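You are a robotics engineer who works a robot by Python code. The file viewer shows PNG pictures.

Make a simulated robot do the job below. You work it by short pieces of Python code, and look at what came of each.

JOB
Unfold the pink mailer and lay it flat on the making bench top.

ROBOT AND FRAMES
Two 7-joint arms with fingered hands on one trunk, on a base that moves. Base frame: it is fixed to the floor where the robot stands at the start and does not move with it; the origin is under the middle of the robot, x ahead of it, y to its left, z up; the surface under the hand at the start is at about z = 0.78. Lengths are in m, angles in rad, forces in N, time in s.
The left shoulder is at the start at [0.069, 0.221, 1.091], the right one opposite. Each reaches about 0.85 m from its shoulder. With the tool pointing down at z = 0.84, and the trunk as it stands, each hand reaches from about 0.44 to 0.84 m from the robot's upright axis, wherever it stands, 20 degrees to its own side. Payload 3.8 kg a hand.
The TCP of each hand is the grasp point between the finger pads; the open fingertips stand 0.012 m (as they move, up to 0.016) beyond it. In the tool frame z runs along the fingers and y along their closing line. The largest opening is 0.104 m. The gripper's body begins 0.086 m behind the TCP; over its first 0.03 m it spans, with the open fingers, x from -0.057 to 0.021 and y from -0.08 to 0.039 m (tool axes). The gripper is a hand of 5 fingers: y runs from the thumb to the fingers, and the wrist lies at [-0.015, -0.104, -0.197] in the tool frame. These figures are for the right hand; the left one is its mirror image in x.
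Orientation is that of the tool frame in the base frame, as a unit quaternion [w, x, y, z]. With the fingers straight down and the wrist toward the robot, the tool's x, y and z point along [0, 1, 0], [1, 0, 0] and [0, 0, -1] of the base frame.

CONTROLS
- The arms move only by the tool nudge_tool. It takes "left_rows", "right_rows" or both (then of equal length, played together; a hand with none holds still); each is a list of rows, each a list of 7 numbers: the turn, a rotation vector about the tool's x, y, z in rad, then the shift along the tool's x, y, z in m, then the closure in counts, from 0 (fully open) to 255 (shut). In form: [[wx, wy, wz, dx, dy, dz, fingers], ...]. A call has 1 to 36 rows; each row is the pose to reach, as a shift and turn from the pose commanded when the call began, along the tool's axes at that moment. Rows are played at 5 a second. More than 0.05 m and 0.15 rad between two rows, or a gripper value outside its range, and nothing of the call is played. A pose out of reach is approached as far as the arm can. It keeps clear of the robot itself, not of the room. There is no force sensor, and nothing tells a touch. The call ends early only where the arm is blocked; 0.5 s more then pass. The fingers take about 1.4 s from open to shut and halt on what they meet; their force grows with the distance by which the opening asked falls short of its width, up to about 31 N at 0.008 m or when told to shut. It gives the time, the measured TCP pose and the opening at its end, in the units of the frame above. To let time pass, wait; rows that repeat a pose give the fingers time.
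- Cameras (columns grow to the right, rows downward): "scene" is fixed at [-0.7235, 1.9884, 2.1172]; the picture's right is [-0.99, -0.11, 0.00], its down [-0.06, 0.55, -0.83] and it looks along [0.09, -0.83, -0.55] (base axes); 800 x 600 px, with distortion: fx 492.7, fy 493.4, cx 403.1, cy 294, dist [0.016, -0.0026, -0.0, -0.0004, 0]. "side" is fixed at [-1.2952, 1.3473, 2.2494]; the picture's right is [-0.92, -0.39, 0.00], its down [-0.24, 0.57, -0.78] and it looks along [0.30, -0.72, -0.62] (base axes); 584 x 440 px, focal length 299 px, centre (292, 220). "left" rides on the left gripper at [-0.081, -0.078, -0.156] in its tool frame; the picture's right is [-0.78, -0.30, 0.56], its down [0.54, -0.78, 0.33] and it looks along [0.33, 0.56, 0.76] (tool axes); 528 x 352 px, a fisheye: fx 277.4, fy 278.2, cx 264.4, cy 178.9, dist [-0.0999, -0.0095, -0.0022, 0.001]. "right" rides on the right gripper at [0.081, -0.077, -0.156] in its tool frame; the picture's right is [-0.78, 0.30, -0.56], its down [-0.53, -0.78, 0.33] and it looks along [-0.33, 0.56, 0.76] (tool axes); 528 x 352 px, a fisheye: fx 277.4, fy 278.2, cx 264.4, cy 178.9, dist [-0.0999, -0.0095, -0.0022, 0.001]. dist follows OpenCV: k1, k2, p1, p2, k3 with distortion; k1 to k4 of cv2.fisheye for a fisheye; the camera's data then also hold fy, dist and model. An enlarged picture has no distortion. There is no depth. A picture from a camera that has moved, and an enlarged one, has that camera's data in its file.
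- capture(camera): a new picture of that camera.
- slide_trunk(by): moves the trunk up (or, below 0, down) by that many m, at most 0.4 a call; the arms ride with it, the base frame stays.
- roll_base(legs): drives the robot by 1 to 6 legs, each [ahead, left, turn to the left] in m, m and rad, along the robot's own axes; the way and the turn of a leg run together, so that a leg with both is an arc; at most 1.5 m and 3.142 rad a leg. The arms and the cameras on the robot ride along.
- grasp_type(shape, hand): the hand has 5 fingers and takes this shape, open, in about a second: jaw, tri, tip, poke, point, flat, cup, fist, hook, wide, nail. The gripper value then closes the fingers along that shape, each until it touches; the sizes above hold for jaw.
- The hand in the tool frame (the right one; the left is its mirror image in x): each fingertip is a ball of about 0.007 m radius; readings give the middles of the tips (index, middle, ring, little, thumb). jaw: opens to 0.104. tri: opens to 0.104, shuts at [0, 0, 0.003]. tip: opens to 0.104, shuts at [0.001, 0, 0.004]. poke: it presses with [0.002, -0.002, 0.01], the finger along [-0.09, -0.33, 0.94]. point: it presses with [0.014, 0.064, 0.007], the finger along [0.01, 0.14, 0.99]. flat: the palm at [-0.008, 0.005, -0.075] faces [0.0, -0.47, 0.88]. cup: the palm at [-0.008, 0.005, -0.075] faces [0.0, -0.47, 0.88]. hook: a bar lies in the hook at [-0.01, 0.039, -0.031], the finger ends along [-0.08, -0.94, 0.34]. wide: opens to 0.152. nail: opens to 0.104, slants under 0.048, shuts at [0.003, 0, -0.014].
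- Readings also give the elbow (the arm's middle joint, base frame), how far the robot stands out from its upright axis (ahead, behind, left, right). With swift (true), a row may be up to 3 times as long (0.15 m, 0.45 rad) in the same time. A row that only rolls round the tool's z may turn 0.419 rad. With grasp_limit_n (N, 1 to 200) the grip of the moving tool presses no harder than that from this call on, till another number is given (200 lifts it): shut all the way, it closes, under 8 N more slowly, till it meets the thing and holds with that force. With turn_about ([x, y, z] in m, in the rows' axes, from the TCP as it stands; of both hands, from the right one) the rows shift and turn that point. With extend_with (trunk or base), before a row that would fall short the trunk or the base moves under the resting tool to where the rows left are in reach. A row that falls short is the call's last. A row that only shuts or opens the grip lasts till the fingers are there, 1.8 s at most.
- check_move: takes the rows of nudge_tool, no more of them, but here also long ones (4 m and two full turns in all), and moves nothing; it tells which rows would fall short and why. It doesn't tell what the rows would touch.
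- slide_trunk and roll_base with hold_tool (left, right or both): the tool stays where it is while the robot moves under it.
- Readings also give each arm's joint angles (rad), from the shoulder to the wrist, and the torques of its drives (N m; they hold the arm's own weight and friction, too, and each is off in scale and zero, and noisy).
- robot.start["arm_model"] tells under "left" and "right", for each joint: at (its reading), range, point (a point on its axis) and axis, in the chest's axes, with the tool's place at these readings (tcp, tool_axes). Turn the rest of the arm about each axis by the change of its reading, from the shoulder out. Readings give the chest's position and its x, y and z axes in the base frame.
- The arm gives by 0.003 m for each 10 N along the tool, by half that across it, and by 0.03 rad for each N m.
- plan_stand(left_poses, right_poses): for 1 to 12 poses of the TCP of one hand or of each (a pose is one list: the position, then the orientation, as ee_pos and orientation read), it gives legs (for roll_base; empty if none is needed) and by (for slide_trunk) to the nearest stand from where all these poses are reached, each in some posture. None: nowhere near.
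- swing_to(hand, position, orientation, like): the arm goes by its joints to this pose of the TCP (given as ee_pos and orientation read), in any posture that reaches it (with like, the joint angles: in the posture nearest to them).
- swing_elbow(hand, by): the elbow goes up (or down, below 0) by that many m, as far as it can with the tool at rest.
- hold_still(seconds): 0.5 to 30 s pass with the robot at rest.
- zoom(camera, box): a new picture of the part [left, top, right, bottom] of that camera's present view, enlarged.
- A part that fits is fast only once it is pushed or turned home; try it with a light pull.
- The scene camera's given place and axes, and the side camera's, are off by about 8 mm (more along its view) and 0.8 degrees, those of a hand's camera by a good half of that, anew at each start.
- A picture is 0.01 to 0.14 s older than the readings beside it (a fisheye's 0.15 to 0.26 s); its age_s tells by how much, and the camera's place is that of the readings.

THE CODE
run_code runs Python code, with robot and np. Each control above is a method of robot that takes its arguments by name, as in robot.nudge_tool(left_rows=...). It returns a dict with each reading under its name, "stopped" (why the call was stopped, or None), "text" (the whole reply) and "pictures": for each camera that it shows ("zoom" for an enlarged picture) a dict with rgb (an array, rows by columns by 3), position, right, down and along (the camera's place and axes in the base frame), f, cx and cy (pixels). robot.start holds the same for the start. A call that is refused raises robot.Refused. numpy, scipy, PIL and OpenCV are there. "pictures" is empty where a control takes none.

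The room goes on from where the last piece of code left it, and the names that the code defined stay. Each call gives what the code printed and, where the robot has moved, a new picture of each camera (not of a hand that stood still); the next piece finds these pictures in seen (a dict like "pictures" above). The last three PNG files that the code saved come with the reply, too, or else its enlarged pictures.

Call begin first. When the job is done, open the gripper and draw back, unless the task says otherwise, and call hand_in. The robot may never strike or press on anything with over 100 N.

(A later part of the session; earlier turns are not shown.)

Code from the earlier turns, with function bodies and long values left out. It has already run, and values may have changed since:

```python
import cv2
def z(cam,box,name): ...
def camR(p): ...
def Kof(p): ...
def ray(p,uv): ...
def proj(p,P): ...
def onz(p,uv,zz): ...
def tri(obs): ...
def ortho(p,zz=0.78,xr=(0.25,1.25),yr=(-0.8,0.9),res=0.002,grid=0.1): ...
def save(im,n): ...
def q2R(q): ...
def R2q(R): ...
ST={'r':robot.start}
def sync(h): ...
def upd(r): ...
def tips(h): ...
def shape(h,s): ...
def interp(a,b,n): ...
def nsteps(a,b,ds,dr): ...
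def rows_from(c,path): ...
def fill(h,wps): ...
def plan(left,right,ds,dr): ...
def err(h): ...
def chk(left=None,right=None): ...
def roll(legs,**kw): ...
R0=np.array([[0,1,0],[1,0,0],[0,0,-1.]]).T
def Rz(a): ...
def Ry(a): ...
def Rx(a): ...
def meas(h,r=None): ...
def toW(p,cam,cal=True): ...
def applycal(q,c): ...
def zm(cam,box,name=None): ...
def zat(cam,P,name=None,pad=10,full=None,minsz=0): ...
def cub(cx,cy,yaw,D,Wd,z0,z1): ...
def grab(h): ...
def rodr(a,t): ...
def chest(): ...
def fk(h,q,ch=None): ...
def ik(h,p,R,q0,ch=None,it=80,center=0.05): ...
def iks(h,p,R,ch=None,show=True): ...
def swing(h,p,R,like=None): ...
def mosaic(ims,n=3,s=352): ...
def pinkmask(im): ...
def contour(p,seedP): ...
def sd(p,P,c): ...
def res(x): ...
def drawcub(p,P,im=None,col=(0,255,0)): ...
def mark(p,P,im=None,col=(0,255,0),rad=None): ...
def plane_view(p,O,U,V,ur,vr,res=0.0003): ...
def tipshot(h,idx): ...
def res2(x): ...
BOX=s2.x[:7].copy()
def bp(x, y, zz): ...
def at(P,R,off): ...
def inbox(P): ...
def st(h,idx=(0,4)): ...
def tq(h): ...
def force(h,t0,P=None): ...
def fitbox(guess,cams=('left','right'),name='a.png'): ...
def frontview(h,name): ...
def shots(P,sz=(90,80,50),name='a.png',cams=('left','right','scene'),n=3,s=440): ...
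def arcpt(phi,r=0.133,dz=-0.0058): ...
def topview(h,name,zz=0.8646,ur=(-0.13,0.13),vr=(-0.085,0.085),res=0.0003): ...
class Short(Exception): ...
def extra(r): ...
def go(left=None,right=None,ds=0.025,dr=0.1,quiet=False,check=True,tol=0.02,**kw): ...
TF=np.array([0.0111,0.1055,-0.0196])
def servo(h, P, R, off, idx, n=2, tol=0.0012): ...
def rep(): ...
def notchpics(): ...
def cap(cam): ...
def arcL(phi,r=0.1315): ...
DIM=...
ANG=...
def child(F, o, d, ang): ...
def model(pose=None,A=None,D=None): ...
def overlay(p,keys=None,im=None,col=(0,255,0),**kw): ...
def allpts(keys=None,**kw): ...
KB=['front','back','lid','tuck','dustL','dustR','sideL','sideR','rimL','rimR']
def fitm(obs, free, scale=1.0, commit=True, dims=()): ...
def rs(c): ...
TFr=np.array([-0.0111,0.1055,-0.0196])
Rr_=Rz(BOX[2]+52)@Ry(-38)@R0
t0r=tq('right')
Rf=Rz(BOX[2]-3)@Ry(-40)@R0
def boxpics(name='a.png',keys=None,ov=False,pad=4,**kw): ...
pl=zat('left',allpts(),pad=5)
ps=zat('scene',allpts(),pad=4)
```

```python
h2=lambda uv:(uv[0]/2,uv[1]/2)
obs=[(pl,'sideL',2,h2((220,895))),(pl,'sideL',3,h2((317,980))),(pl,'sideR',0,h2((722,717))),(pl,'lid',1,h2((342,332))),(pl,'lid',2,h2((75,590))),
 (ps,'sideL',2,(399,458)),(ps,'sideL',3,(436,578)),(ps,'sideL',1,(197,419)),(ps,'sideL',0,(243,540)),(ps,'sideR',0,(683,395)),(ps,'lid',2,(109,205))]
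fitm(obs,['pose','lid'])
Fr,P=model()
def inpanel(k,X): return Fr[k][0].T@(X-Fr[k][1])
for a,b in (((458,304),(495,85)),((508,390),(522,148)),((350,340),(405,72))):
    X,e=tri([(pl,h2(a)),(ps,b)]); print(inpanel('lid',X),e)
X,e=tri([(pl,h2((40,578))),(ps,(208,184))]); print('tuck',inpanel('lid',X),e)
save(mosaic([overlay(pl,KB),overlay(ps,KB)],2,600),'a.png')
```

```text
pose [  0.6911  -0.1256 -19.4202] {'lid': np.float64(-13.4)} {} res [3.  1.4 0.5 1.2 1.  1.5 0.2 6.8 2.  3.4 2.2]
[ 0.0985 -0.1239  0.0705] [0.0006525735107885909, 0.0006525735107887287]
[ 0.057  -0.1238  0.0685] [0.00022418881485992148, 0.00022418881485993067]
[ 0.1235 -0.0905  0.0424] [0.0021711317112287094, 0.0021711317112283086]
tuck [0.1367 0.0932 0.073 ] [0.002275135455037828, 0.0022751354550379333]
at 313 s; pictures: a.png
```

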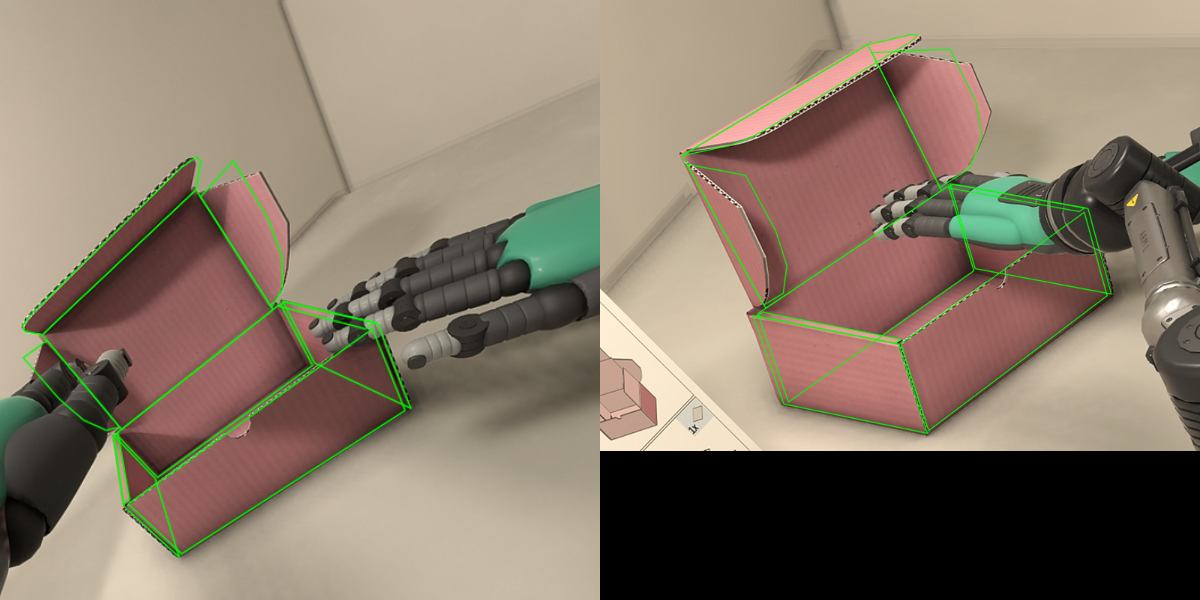

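```python
src=model.__code__
DIM.update(Ld=0.074,Lt=0.074); ANG.update(dustL=71,dustR=71,tuck=87)
_model0=model
def model(pose=None,A=None,D=None):
    Fr,P=_model0(pose,A,D)
    for s,S in ((1,'L'),(-1,'R')):
        k='dust'+S; Q=np.array([(u,-s*v,0) for u,v in [(0,0.003),(0.035,0.012),(0.06,0.034),(0.074,0.057),(0.074,0.0985),(0,0.126)]])
        P[k]=Q@Fr[k][0].T+Fr[k][1]
    return Fr,P
def pp(k,u,v,n=0.008,**A):
    Fr=model(A=A)[0]; return Fr[k][0]@np.array([u,v,n])+Fr[k][1]
shape('left','point'); cap('left'); TP=np.array(ST['r']['left_fingertips'][0]); print(TP)
Rp=Rz(0)@Ry(-48)@R0
path=[pp('dustL',0.10,-0.065,0.025),pp('dustL',0.058,-0.065,0.02)]+[pp('dustL',0.058,-0.065,dustL=a,lid=ANG['lid']-10*np.cos(np.radians(max(a,0)))) for a in (65,50,35,20,5,-8,-19)]
print(inbox(path))
go(left=[at(P,Rp,TP) for P in path[:2]],ds=0.02)
go(left=[at(P,Rp,TP) for P in path[2:]],ds=0.008); print(force('right',t0r).round(1))
boxpics('b.png',A={'dustL':0,'dustR':0})
go(left=[at(pp('dustL',0.058,-0.065,0.05,dustL=0),Rp,TP),at(bp(-0.06,0.10,0.97),Rp,TP)],ds=0.015)
ANG['dustL']=0
pl=zat('left',allpts(),pad=5); ps=zat('scene',allpts(),pad=4)
save(mosaic([overlay(pl,KB),overlay(ps,KB)],2,600),'a.png')
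```

```text
[-0.0144  0.0627  0.0003]
[[-0.0178  0.1094  0.9502]
 [ 0.0224  0.1005  0.9407]
 [ 0.0334  0.1178  0.9421]
 [ 0.0424  0.1317  0.9412]
 [ 0.0539  0.1434  0.9383]
 [ 0.067   0.1523  0.9337]
 [ 0.0808  0.1576  0.928 ]
 [ 0.093   0.159   0.9228]
 [ 0.1032  0.1579  0.9184]]
left p [ 0.7032 -0.0238  0.896 ] err [-0.2  0.1  1.7] [-0.2 -0.1  0. ] w 0.0
left p [0.798  0.0054 0.873 ] err [-0.8  2.   1. ] [-0.2 -0.2 -0. ] w 0.096
[-2.  -2.5  7.1]
left p [0.6257 0.0034 0.9241] err [0.1 0.3 0.5] [-0.1 -0.1 -0.1] w 0.0
at 325 s; pictures: scene, right, left, side, b.png, a.png
```

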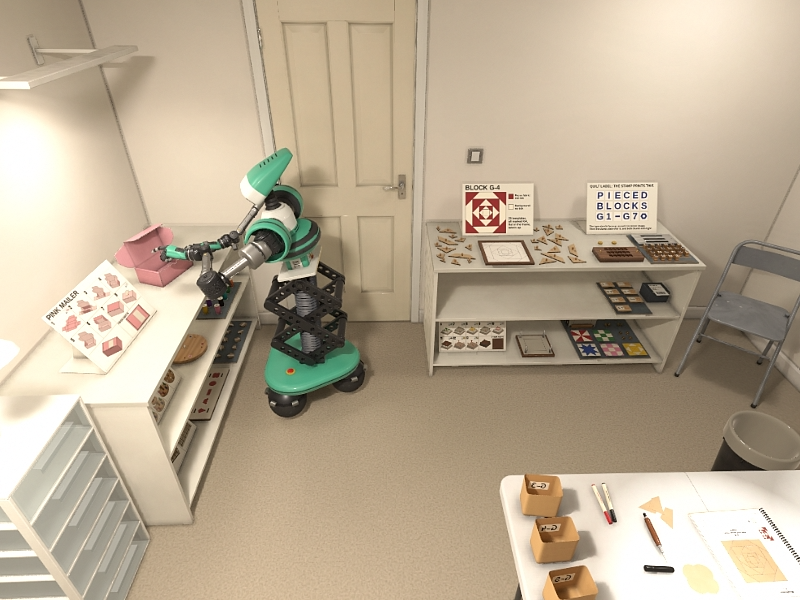

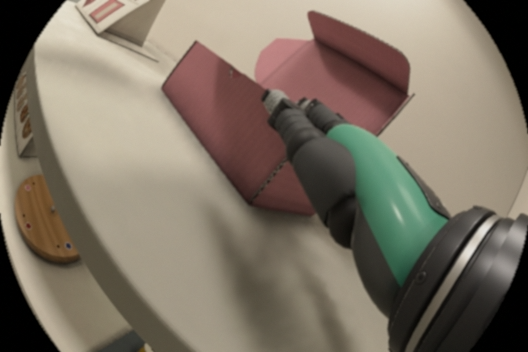

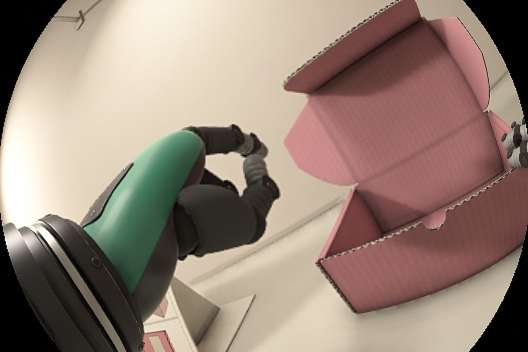

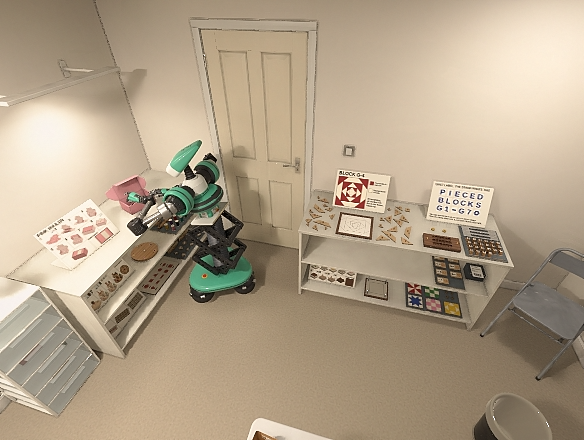

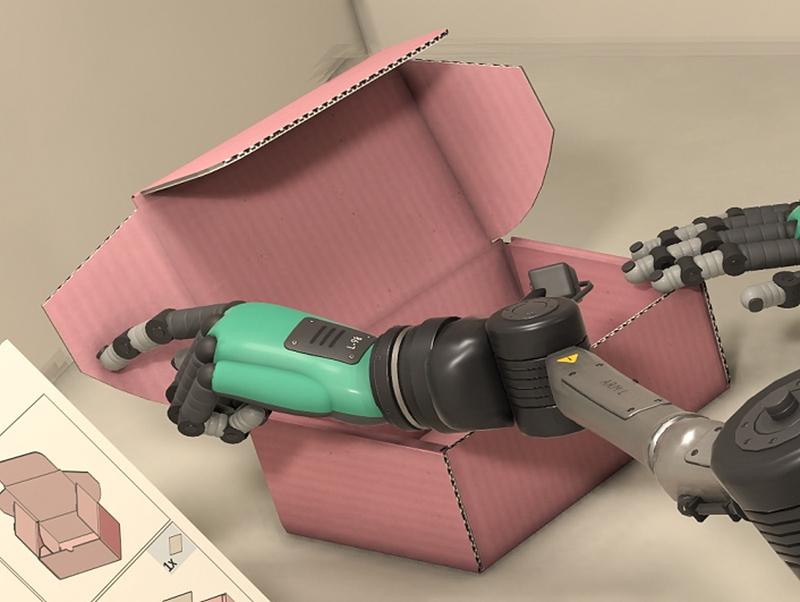

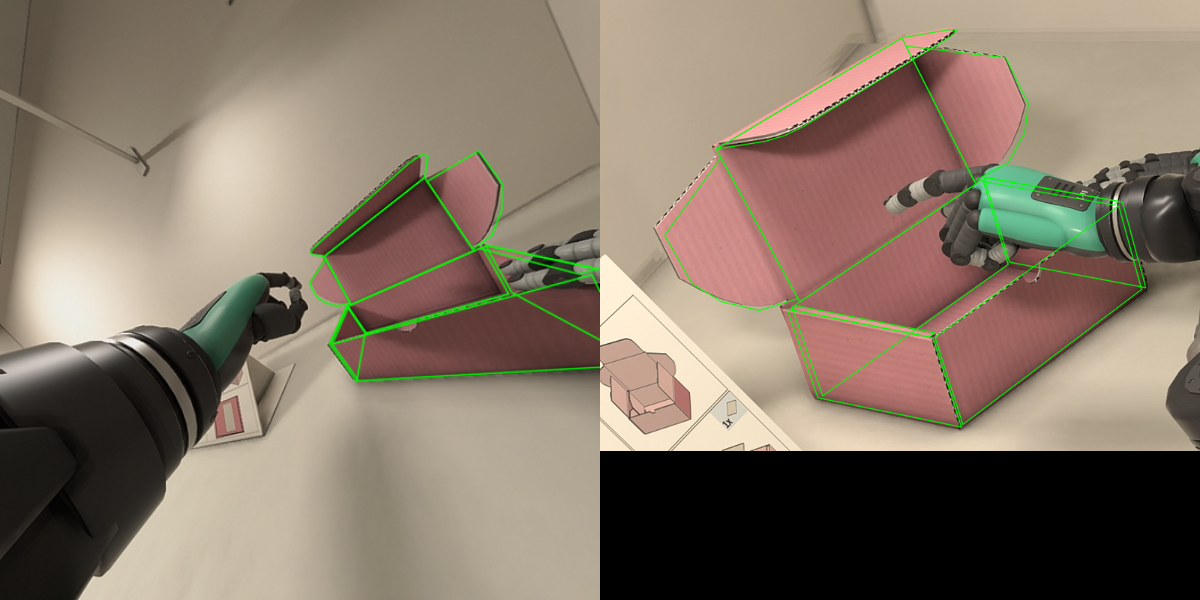

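```python
go(right=[at(bp(-0.036,-0.081,0.885),Rr_,TFr),at(bp(-0.05,-0.16,0.94),Rz(30)@Ry(-25)@R0,TFr),((0.58,-0.36,0.95),Rz(25)@Ry(-5)@R0)],ds=0.02)
shape('right','tip')
go(left=[((0.60,0.03,0.98),Rz(-20)@Ry(-20)@R0)],ds=0.025)
shape('left','tip')
go(left=[((0.63,0.02,0.96),Rz(-55)@R0)],ds=0.025)
pl=zat('left',allpts(['floor','sideL','sideR']),pad=5); pr=zat('right',allpts(['floor','sideL','sideR']),pad=5)
save(mosaic([pl['rgb'],pr['rgb']],2,640),'a.png')
p=zat('left',allpts(['innR']),'b.png',pad=3)
```

```text
right p [ 0.5787 -0.3583  0.9506] err [-1.3  1.7  0.6] [ 0.   0.1 -0.2] w 0.0001
left p [0.5994 0.0306 0.98  ] err [-0.6  0.6 -0. ] [-0.   0.1 -0. ] w 0.0
left p [0.6302 0.0188 0.9616] err [ 0.2 -1.2  1.6] [-0.1 -0.  -0.2] w 0.1019
at 342 s; pictures: scene, right, left, side, a.png, b.png
```

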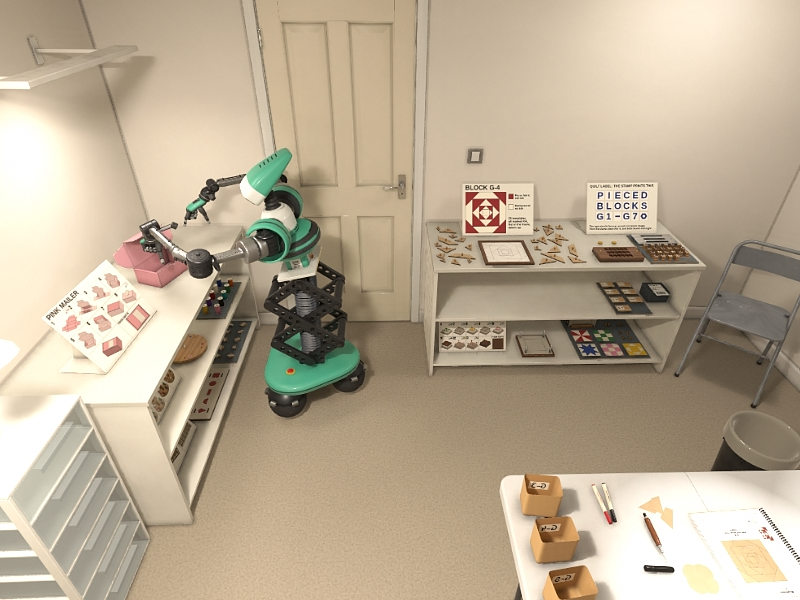

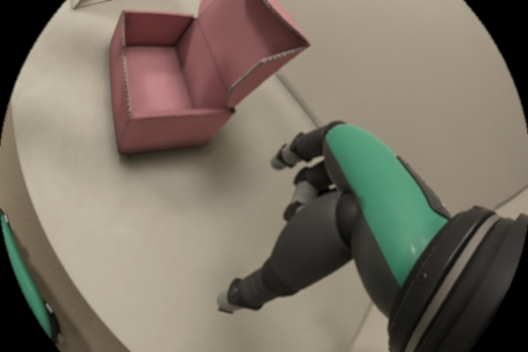

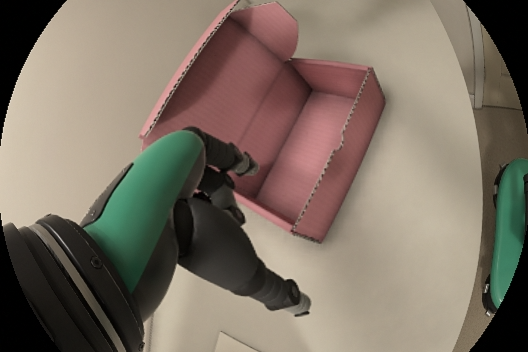

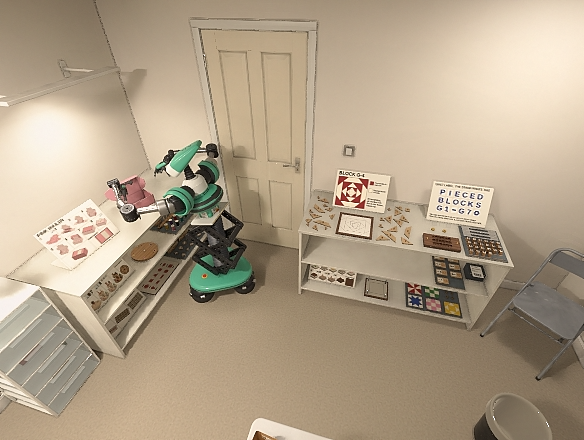

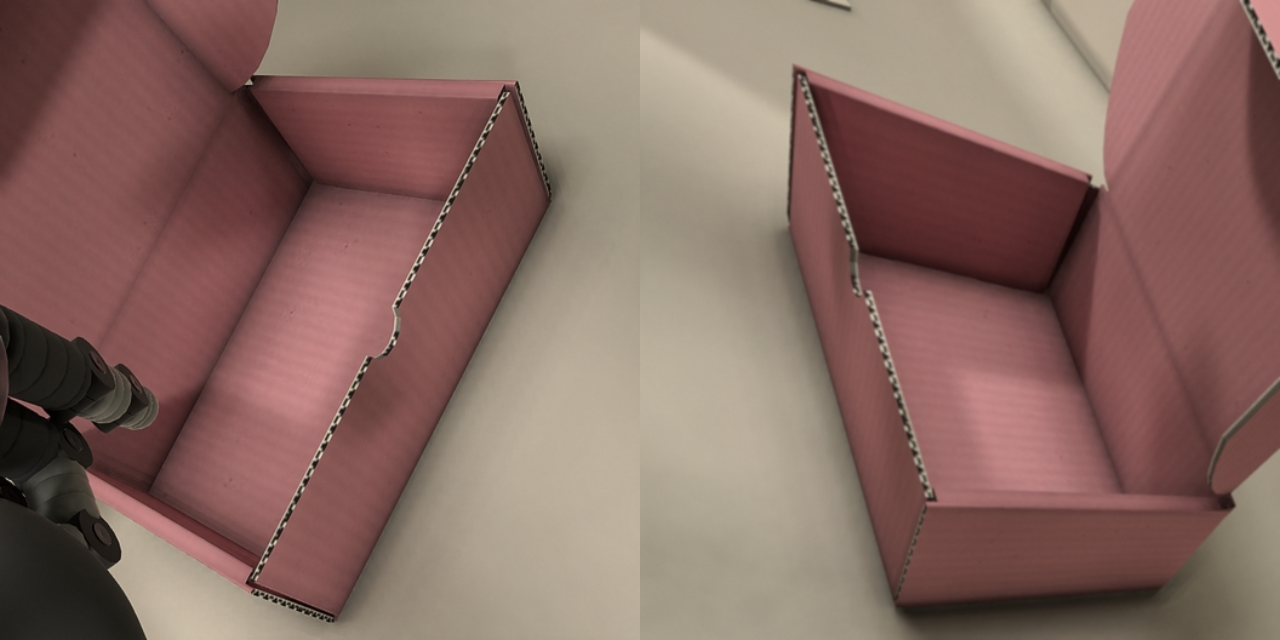

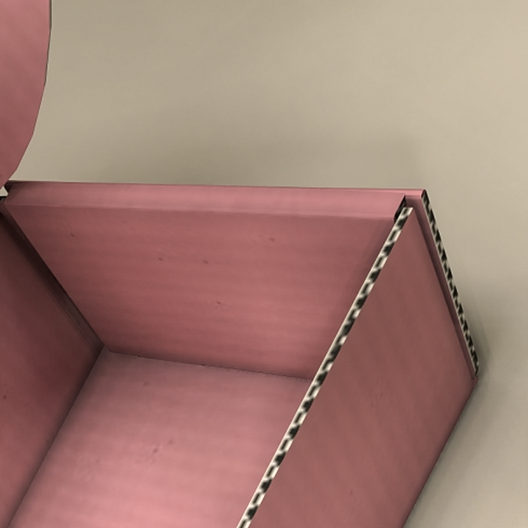

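```python
pm=lambda uv,s=640:(uv[0]*528/s,uv[1]*528/s)
fitm([(pl,'sideR',1,pm((517,82))),(pl,'sideR',0,pm((549,199))),(pl,'sideL',2,pm((251,591))),(pl,'sideL',3,pm((334,620))),
      (pr,'sideL',2,pm((154,66))),(pr,'sideL',3,pm((150,222))),(pr,'sideR',1,pm((286,504))),(pr,'sideR',0,pm((256,604))),(pr,'sideR',2,pm((593,508)))],['pose'])
shape('left','tri')
Rg=Rz(BOX[2])@R0; TG=np.array([0,0,0.003])
go(left=[at(bp(-0.075,0.04,0.93),Rg,TG)+(165,),at(bp(-0.0678,0.04,0.885),Rg,TG)],ds=0.02); print(ST['r']['left_fingertips'])
go(left=[at(bp(-0.0678,0.04,0.846),Rg,TG)],ds=0.01); st('left',(0,1,4))
shots([bp(-0.068,0.04,0.85)],sz=(130,100,30))
```

```text
pose [  0.694   -0.1186 -19.7561] {} {} res [6.5 7.7 2.8 5.6 5.4 7.9 3.3 2.3 6.5]
left p [ 0.6433 -0.0584  0.8893] err [-0.4 -0.4  1.3] [-0.3 -0.  -0.1] w 0.0354
[[-0.0078, 0.0257, 0.0044], [0.0091, 0.0248, 0.0045], [0.0243, -0.0067, -0.0545], [0.0361, -0.0083, -0.062], [0.0002, -0.0245, 0.0034]]
left p [ 0.6423 -0.059   0.8497] err [-1.4 -1.   0.7] [-0.3  0.1 -0.1] w 0.0367
left tips(box) [-0.0431  0.0308  0.8454] [-0.0439  0.0477  0.8452] [-0.095   0.0383  0.8458] err [-1.4 -1.   0.7] [-0.3  0.1 -0.1] tq [13.26, 0.08, 5.76, 0.71, -0.42, 0.51, -0.06]
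at 354 s; pictures: scene, left, side, a.png
```

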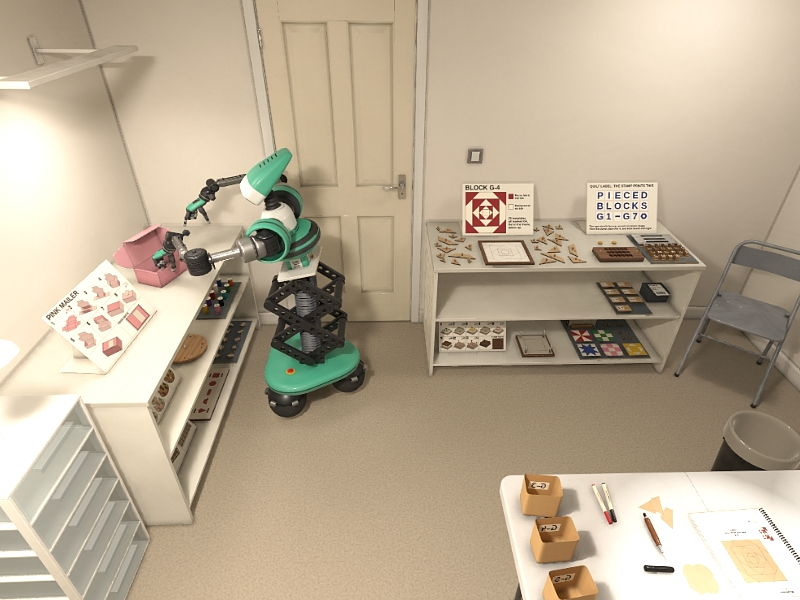

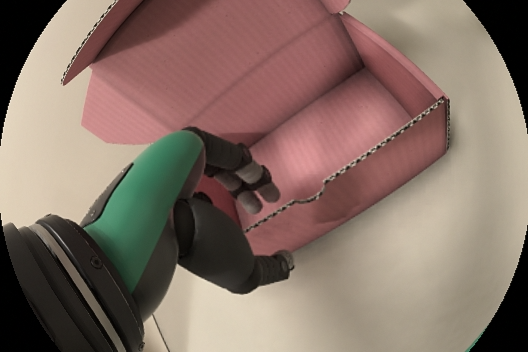

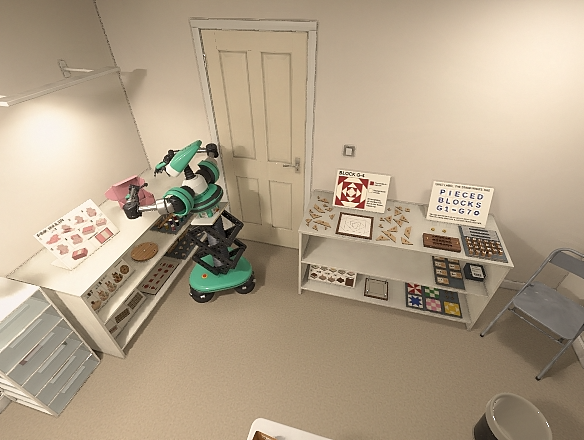

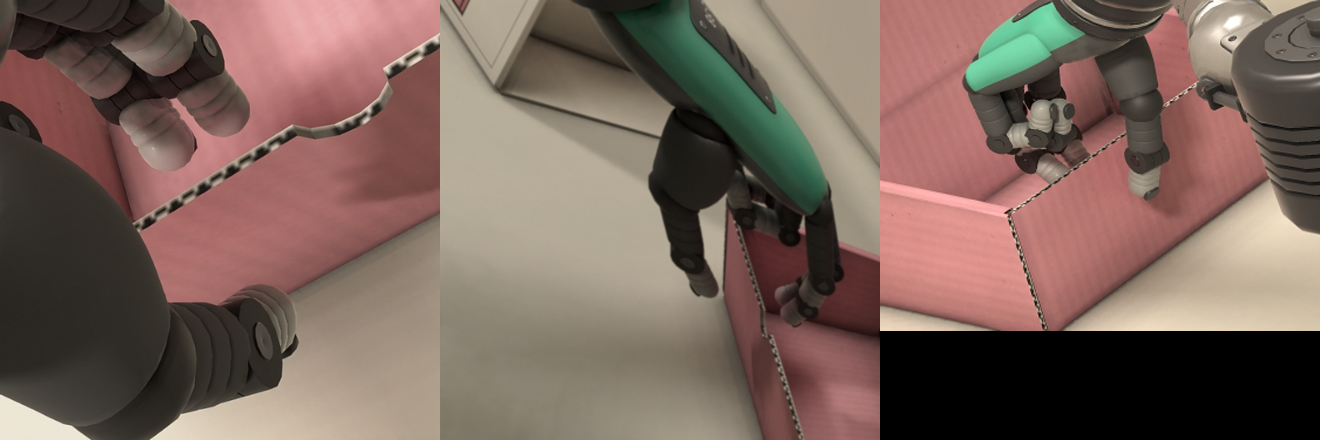

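```python
go(left=[(None,None,255)],grasp_limit_n=15); st('left',(0,1,4))
BOX[:3]=[0.625,-0.15,0]
Rg=Rz(BOX[2])@R0
go(left=[at(bp(-0.0678,0.04,0.846),Rg,TG)],ds=0.008,dr=0.04)
pr=zat('right',allpts(),pad=5); ps=zat('scene',allpts(),pad=4)
save(mosaic([overlay(pr,KB),overlay(ps,KB)],2,600),'a.png')
```

```text
left p [ 0.6423 -0.059   0.8496] err [-1.4 -1.   0.6] [-0.3  0.1 -0.1] w 0.0
left tips(box) [-0.065   0.0297  0.8461] [-0.0647  0.0473  0.8465] [-0.0791  0.039   0.8465] err [-1.4 -1.   0.6] [-0.3  0.1 -0.1] tq [13.46, 1.02, 5.61, 1.68, -0.51, 0.47, 0.04]
left p [ 0.5572 -0.1098  0.8515] err [-0.   0.2  2.5] [-0.1 -0.4 -0. ] w 0.0
at 365 s; pictures: scene, left, side, a.png
```

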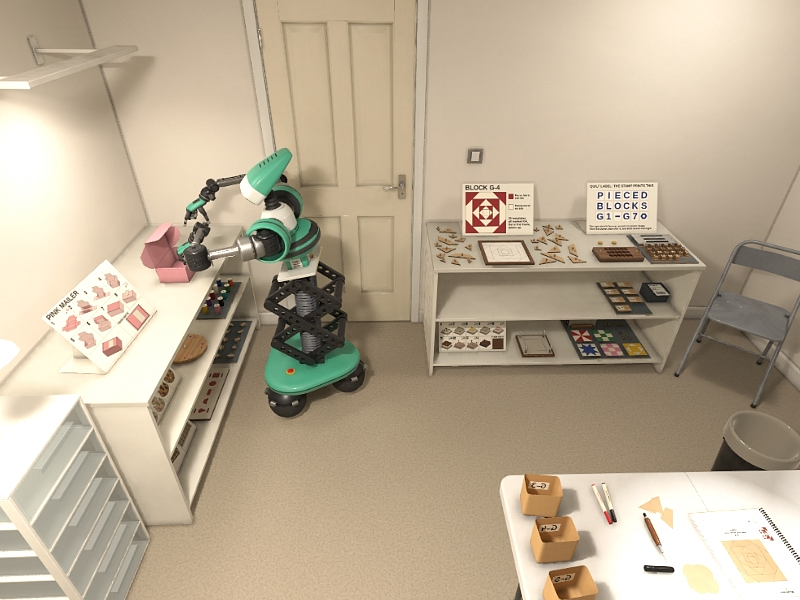

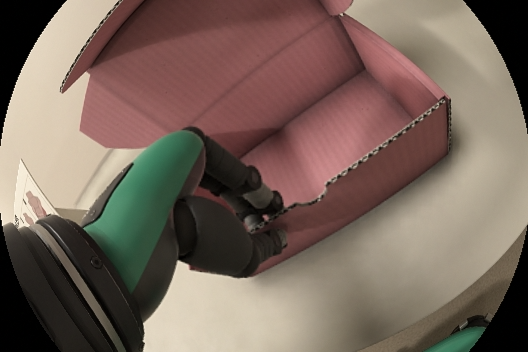

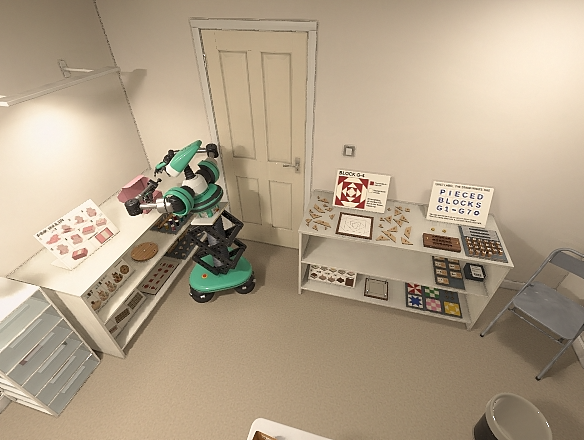

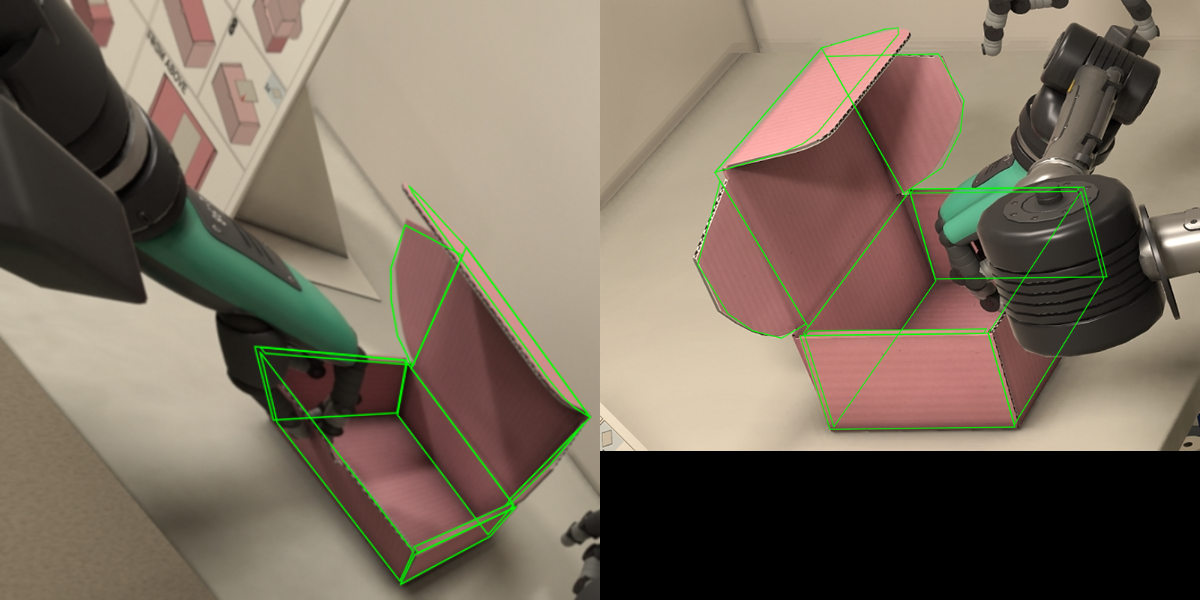

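```python
go(left=[at(bp(-0.0678,0.04,0.842),Rg,TG)],quiet=True)
shape('right','point'); cap('right'); TPr=np.array(ST['r']['right_fingertips'][0]); print(TPr)
Rp=Rz(10)@Ry(-42)@R0
path=[bp(-0.02,-0.19,0.99),pp('dustR',0.105,0.07,0.015),pp('dustR',0.058,0.07,0.018)]+[pp('dustR',0.058,0.07,dustR=a,lid=ANG['lid']-9*np.cos(np.radians(max(a,0)))) for a in (65,50,35,20,5,-8,-17)]
print(inbox(path))
go(right=[at(P,Rp,TPr) for P in path[:3]],ds=0.02)
go(right=[at(P,Rp,TPr) for P in path[3:]],ds=0.008)
boxpics('b.png',A={'dustL':0,'dustR':0})
go(right=[at(pp('dustR',0.058,0.07,0.05,dustR=0),Rp,TPr),at(bp(-0.0,-0.2,0.99),Rz(20)@Ry(-25)@R0,TPr)],ds=0.015)
ANG['dustR']=0
pr=zat('right',allpts(['lid','dustR','tuck']),pad=5); ps=zat('scene',allpts(),pad=4)
save(mosaic([overlay(pr,KB),overlay(ps,KB)],2,600),'a.png')
```

```text
[ 0.0133  0.0623 -0.0006]
[[-0.02   -0.19    0.99  ]
 [-0.0181 -0.1205  0.9554]
 [ 0.0242 -0.1024  0.9454]
 [ 0.0343 -0.1178  0.9466]
 [ 0.0432 -0.1317  0.9456]
 [ 0.0546 -0.1434  0.9428]
 [ 0.0677 -0.1523  0.9384]
 [ 0.0816 -0.1576  0.9329]
 [ 0.0938 -0.159   0.9279]
 [ 0.1023 -0.1583  0.9244]]
right p [ 0.6046 -0.2715  0.9035] err [-1.7  1.9  0.3] [-0.1  0.1 -0.1] w 0.0962
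right p [ 0.6829 -0.3294  0.8816] err [-1.5 -0.  -0.6] [ 0.1  0.1 -0. ] w 0.0962
right p [ 0.5747 -0.3821  0.9643] err [-2.  -0.4  1.2] [ 0.2 -0.1 -0.3] w 0.0961
at 381 s; pictures: scene, right, side, b.png, a.png
```

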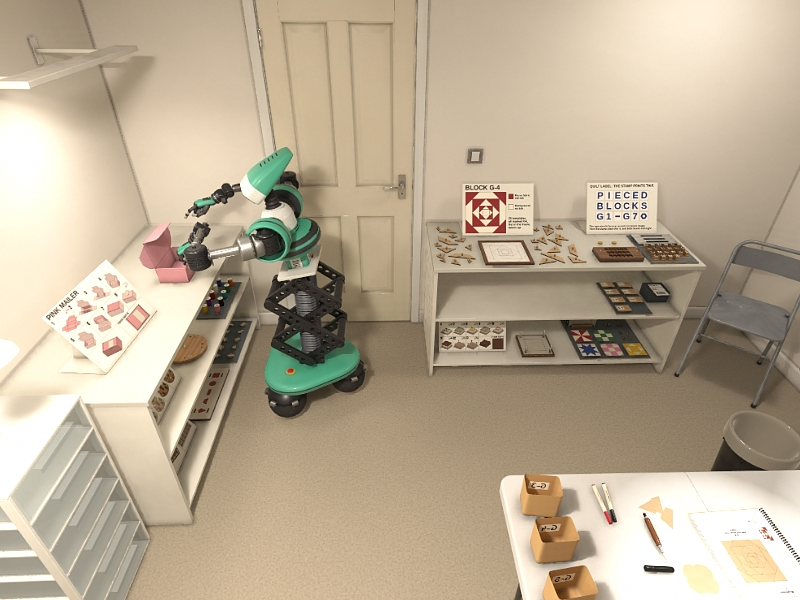

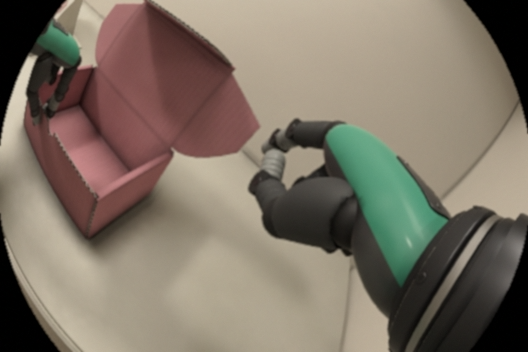

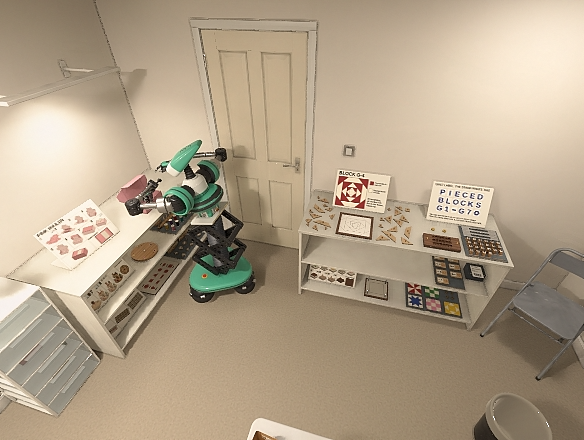

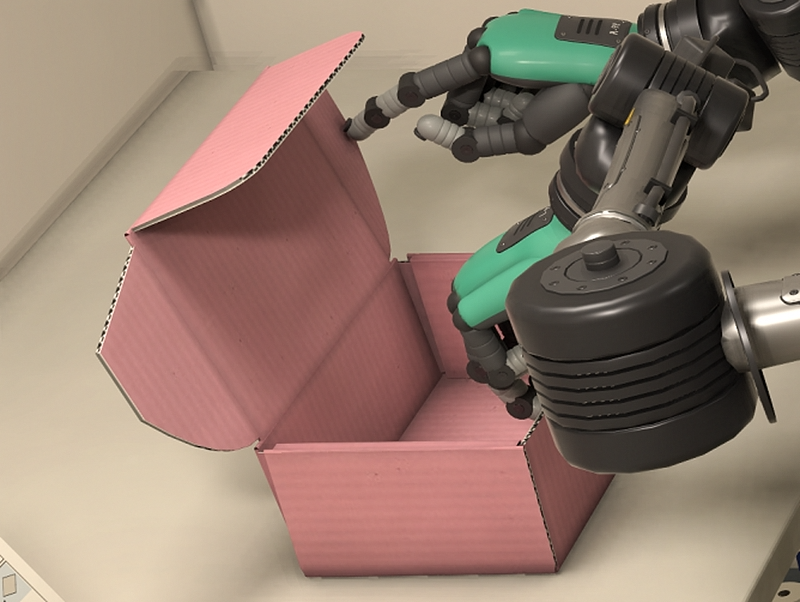

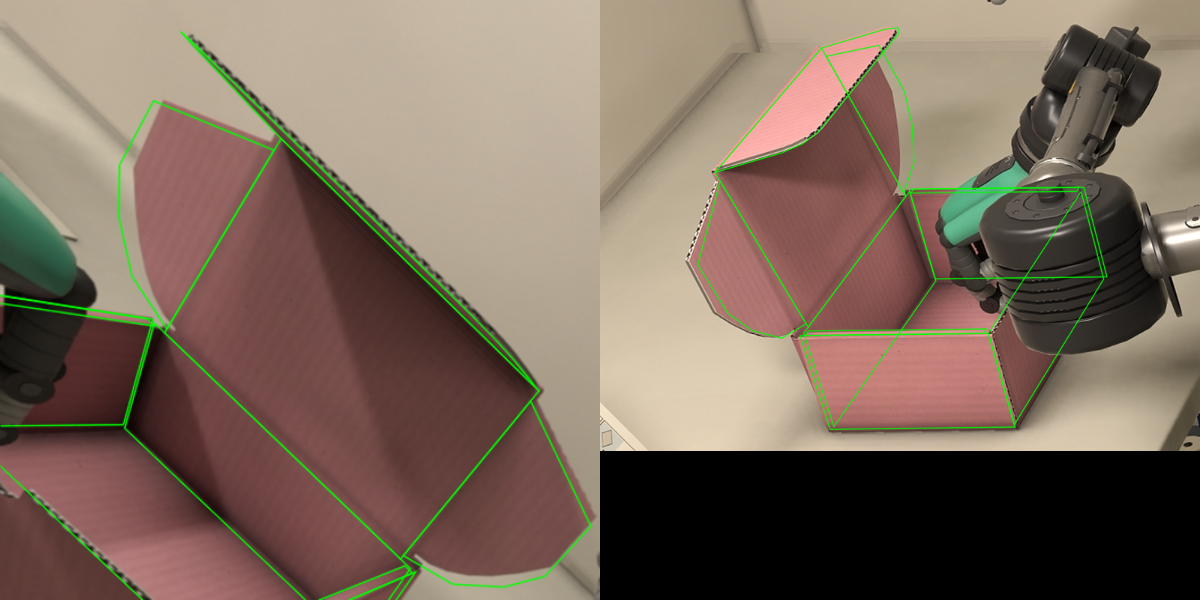

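```python
ANG.update(dustL=-4,dustR=-5,back=87,lid=-11)
go(left=[(None,None,170)],quiet=True)
go(left=[at(bp(-0.0678,0.04,0.90),Rg,TG),at(bp(-0.09,0.04,0.93),Rg,TG)],ds=0.02,grasp_limit_n=200)
shape('left','wide'); cap('left')
WIDE={}
for g in (0,20,40,60,80,100):
    go(left=[(None,None,g)],quiet=True,check=False); WIDE[g]=np.array(ST['r']['left_fingertips']); print(g,WIDE[g].round(4).tolist())
shots(tips('left'),sz=(200,200,45),cams=('right','scene'),n=2,s=600)
```

```text
left p [ 0.5344 -0.1089  0.9347] err [-0.6  1.1  1.7] [-0.3 -0.4 -0.2] w 0.0358
0 [[-0.0065, 0.0813, -0.0142], [0.0113, 0.083, -0.0126], [0.0269, 0.0838, -0.0163], [0.0449, 0.0768, -0.0376], [0.0003, -0.0839, -0.0148]]
20 [[-0.0059, 0.0765, -0.0095], [0.0112, 0.0774, -0.0076], [0.0268, 0.0784, -0.0124], [0.0434, 0.0726, -0.0322], [0.0004, -0.0766, -0.0095]]
40 [[-0.0055, 0.0693, -0.0048], [0.0115, 0.0696, -0.0024], [0.0269, 0.0714, -0.0065], [0.043, 0.0685, -0.0269], [0.0, -0.0668, -0.0029]]
60 [[-0.0067, 0.065, 0.0007], [0.0113, 0.0656, 0.0014], [0.0276, 0.0664, -0.0039], [0.0429, 0.0627, -0.0242], [-0.0003, -0.0659, -0.0029]]
80 [[-0.0061, 0.0575, 0.0031], [0.0114, 0.0586, 0.0036], [0.0271, 0.0604, -0.0002], [0.0434, 0.0582, -0.0198], [0.0, -0.0568, 0.0016]]
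100 [[-0.0063, 0.0533, 0.0041], [0.011, 0.0525, 0.0034], [0.0273, 0.054, 0.0002], [0.0419, 0.0508, -0.0158], [-0.0003, -0.0541, 0.0034]]
at 392 s; pictures: scene, left, side, a.png
```

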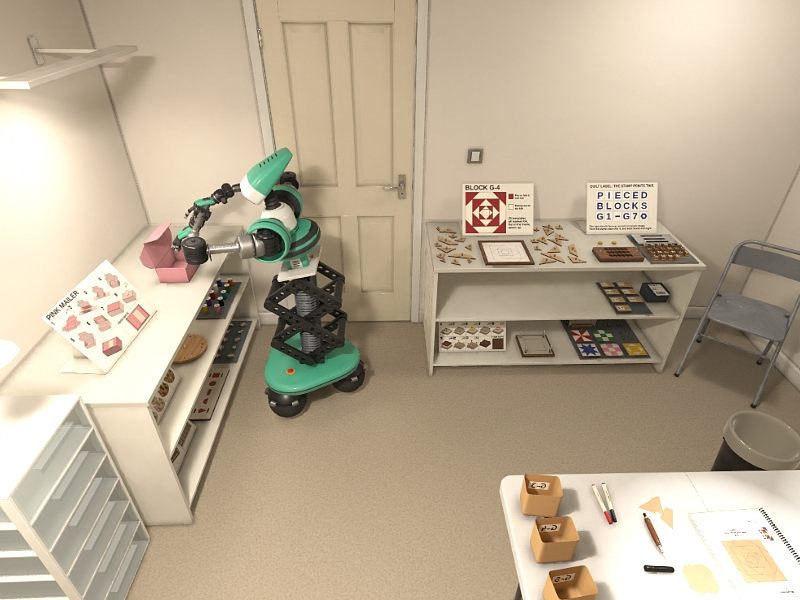

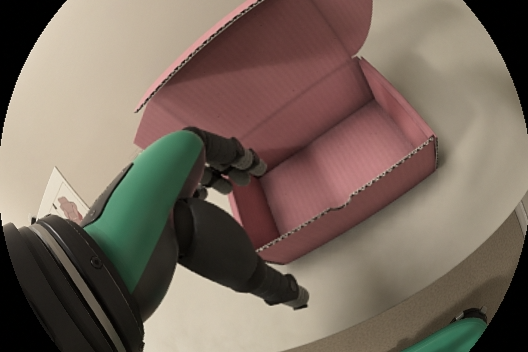

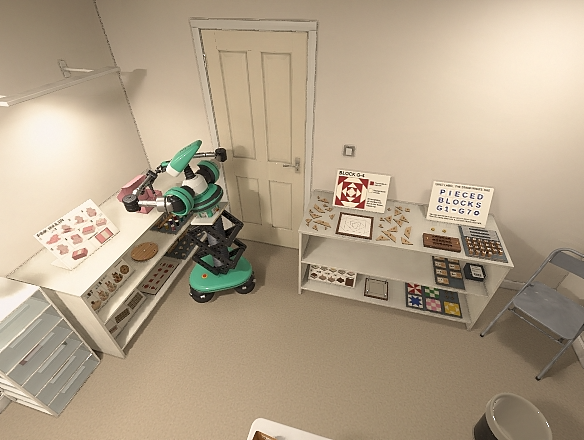

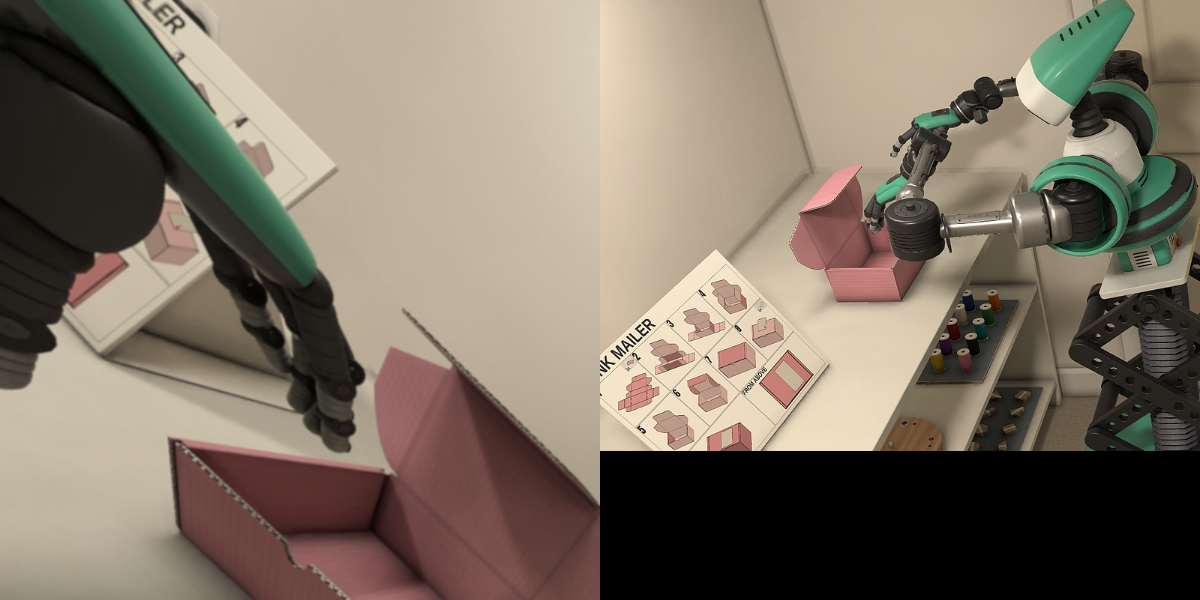

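```python
go(left=[at(bp(-0.04,0.03,0.89),Rg,TG)+(115,),at(bp(0.0,0.03,0.877),Rg,TG)],ds=0.015); st('left',(0,1,2,4))
pl=zat('left',allpts(['floor','sideR','front']),pad=5); pr=zat('right',allpts(['floor','sideR','sideL']),pad=5)
save(mosaic([overlay(pl,KB),overlay(pr,KB)],2,600),'a.png')
```

```text
left p [ 0.6232 -0.1197  0.8807] err [-1.8  0.3  0.7] [-0.1 -0.1 -0.2] w 0.0849
left tips(box) [0.0465 0.0239 0.877 ] [0.0469 0.0405 0.8765] [0.0483 0.0575 0.8808] [-0.0509  0.0301  0.8777] err [-1.8  0.3  0.7] [-0.1 -0.1 -0.2] tq [13.04, 0.86, 5.42, 0.82, -0.73, 0.32, 0.09]
at 395 s; pictures: scene, left, side, a.png
```

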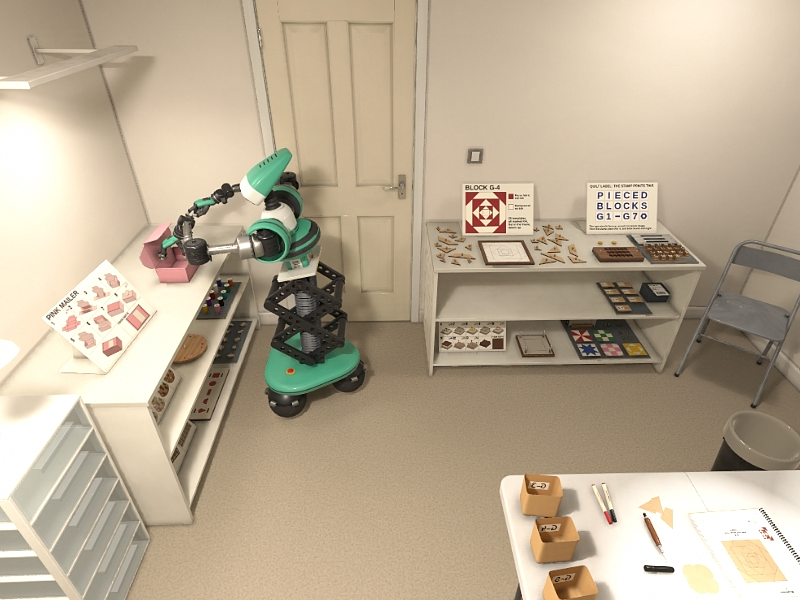

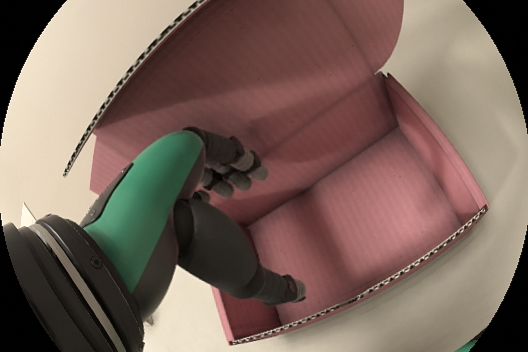

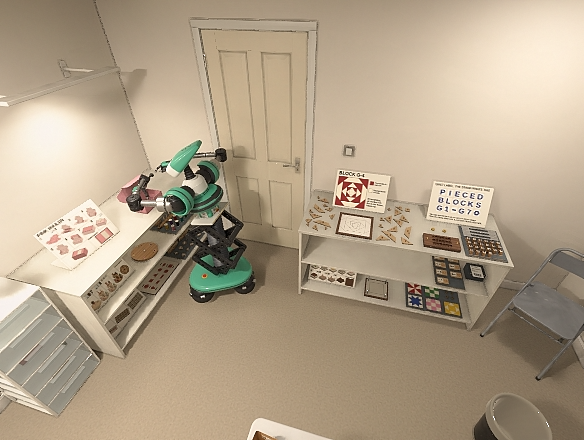

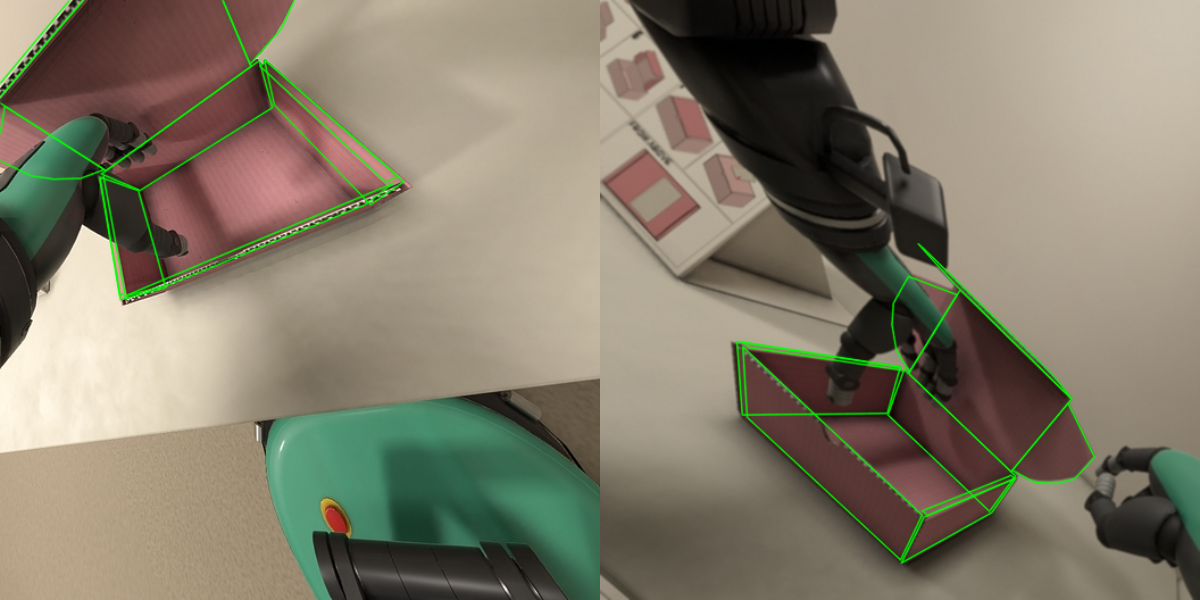

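```python
def wz(g): return np.interp(g,[0,20,40,60,80,100],[-0.014,-0.009,-0.0035,0.0,0.0025,0.0035])
def spread(g,zz=0.848,x=0.0):
    go(left=[at(bp(x,0.03,zz),Rg,[0,0,wz(g)])+(g,)],quiet=True,check=False,ds=0.01); upd(robot.hold_still(seconds=0.5))
    T=inbox(tips('left')); free=np.interp(g,[0,20,40,60,80,100],[0.166,0.154,0.141,0.129,0.116,0.106])
    print(g,'idx/mid/ring x',T[:3,0],'thumb',T[4],'span %.4f free %.4f'%(T[1,0]-T[4,0],free))
spread(100); spread(80); spread(65); spread(50)
def inpics():
    pl=zat('left',allpts(['innR']),pad=12); pr=zat('right',allpts(['floor','sideR','sideL']),pad=5); ps=zat('scene',allpts(['floor','sideL','sideR']),pad=4)
    save(mosaic([pl['rgb'],pr['rgb']],2,600),'a.png'); save(ps['rgb'],'b.png'); return pl,pr,ps
inpics();
```

```text
100 idx/mid/ring x [0.0524 0.052  0.0532] thumb [-0.0545  0.0297  0.8499] span 0.1064 free 0.1060
80 idx/mid/ring x [0.0586 0.0586 0.0604] thumb [-0.0591  0.0291  0.85  ] span 0.1176 free 0.1160
65 idx/mid/ring x [0.0546 0.0589 0.0627] thumb [-0.0564  0.0294  0.8489] span 0.1153 free 0.1258
50 idx/mid/ring x [0.0608 0.0625 0.0674] thumb [-0.0595  0.0278  0.8463] span 0.1220 free 0.1350
at 406 s; pictures: scene, left, side, a.png, b.png
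```

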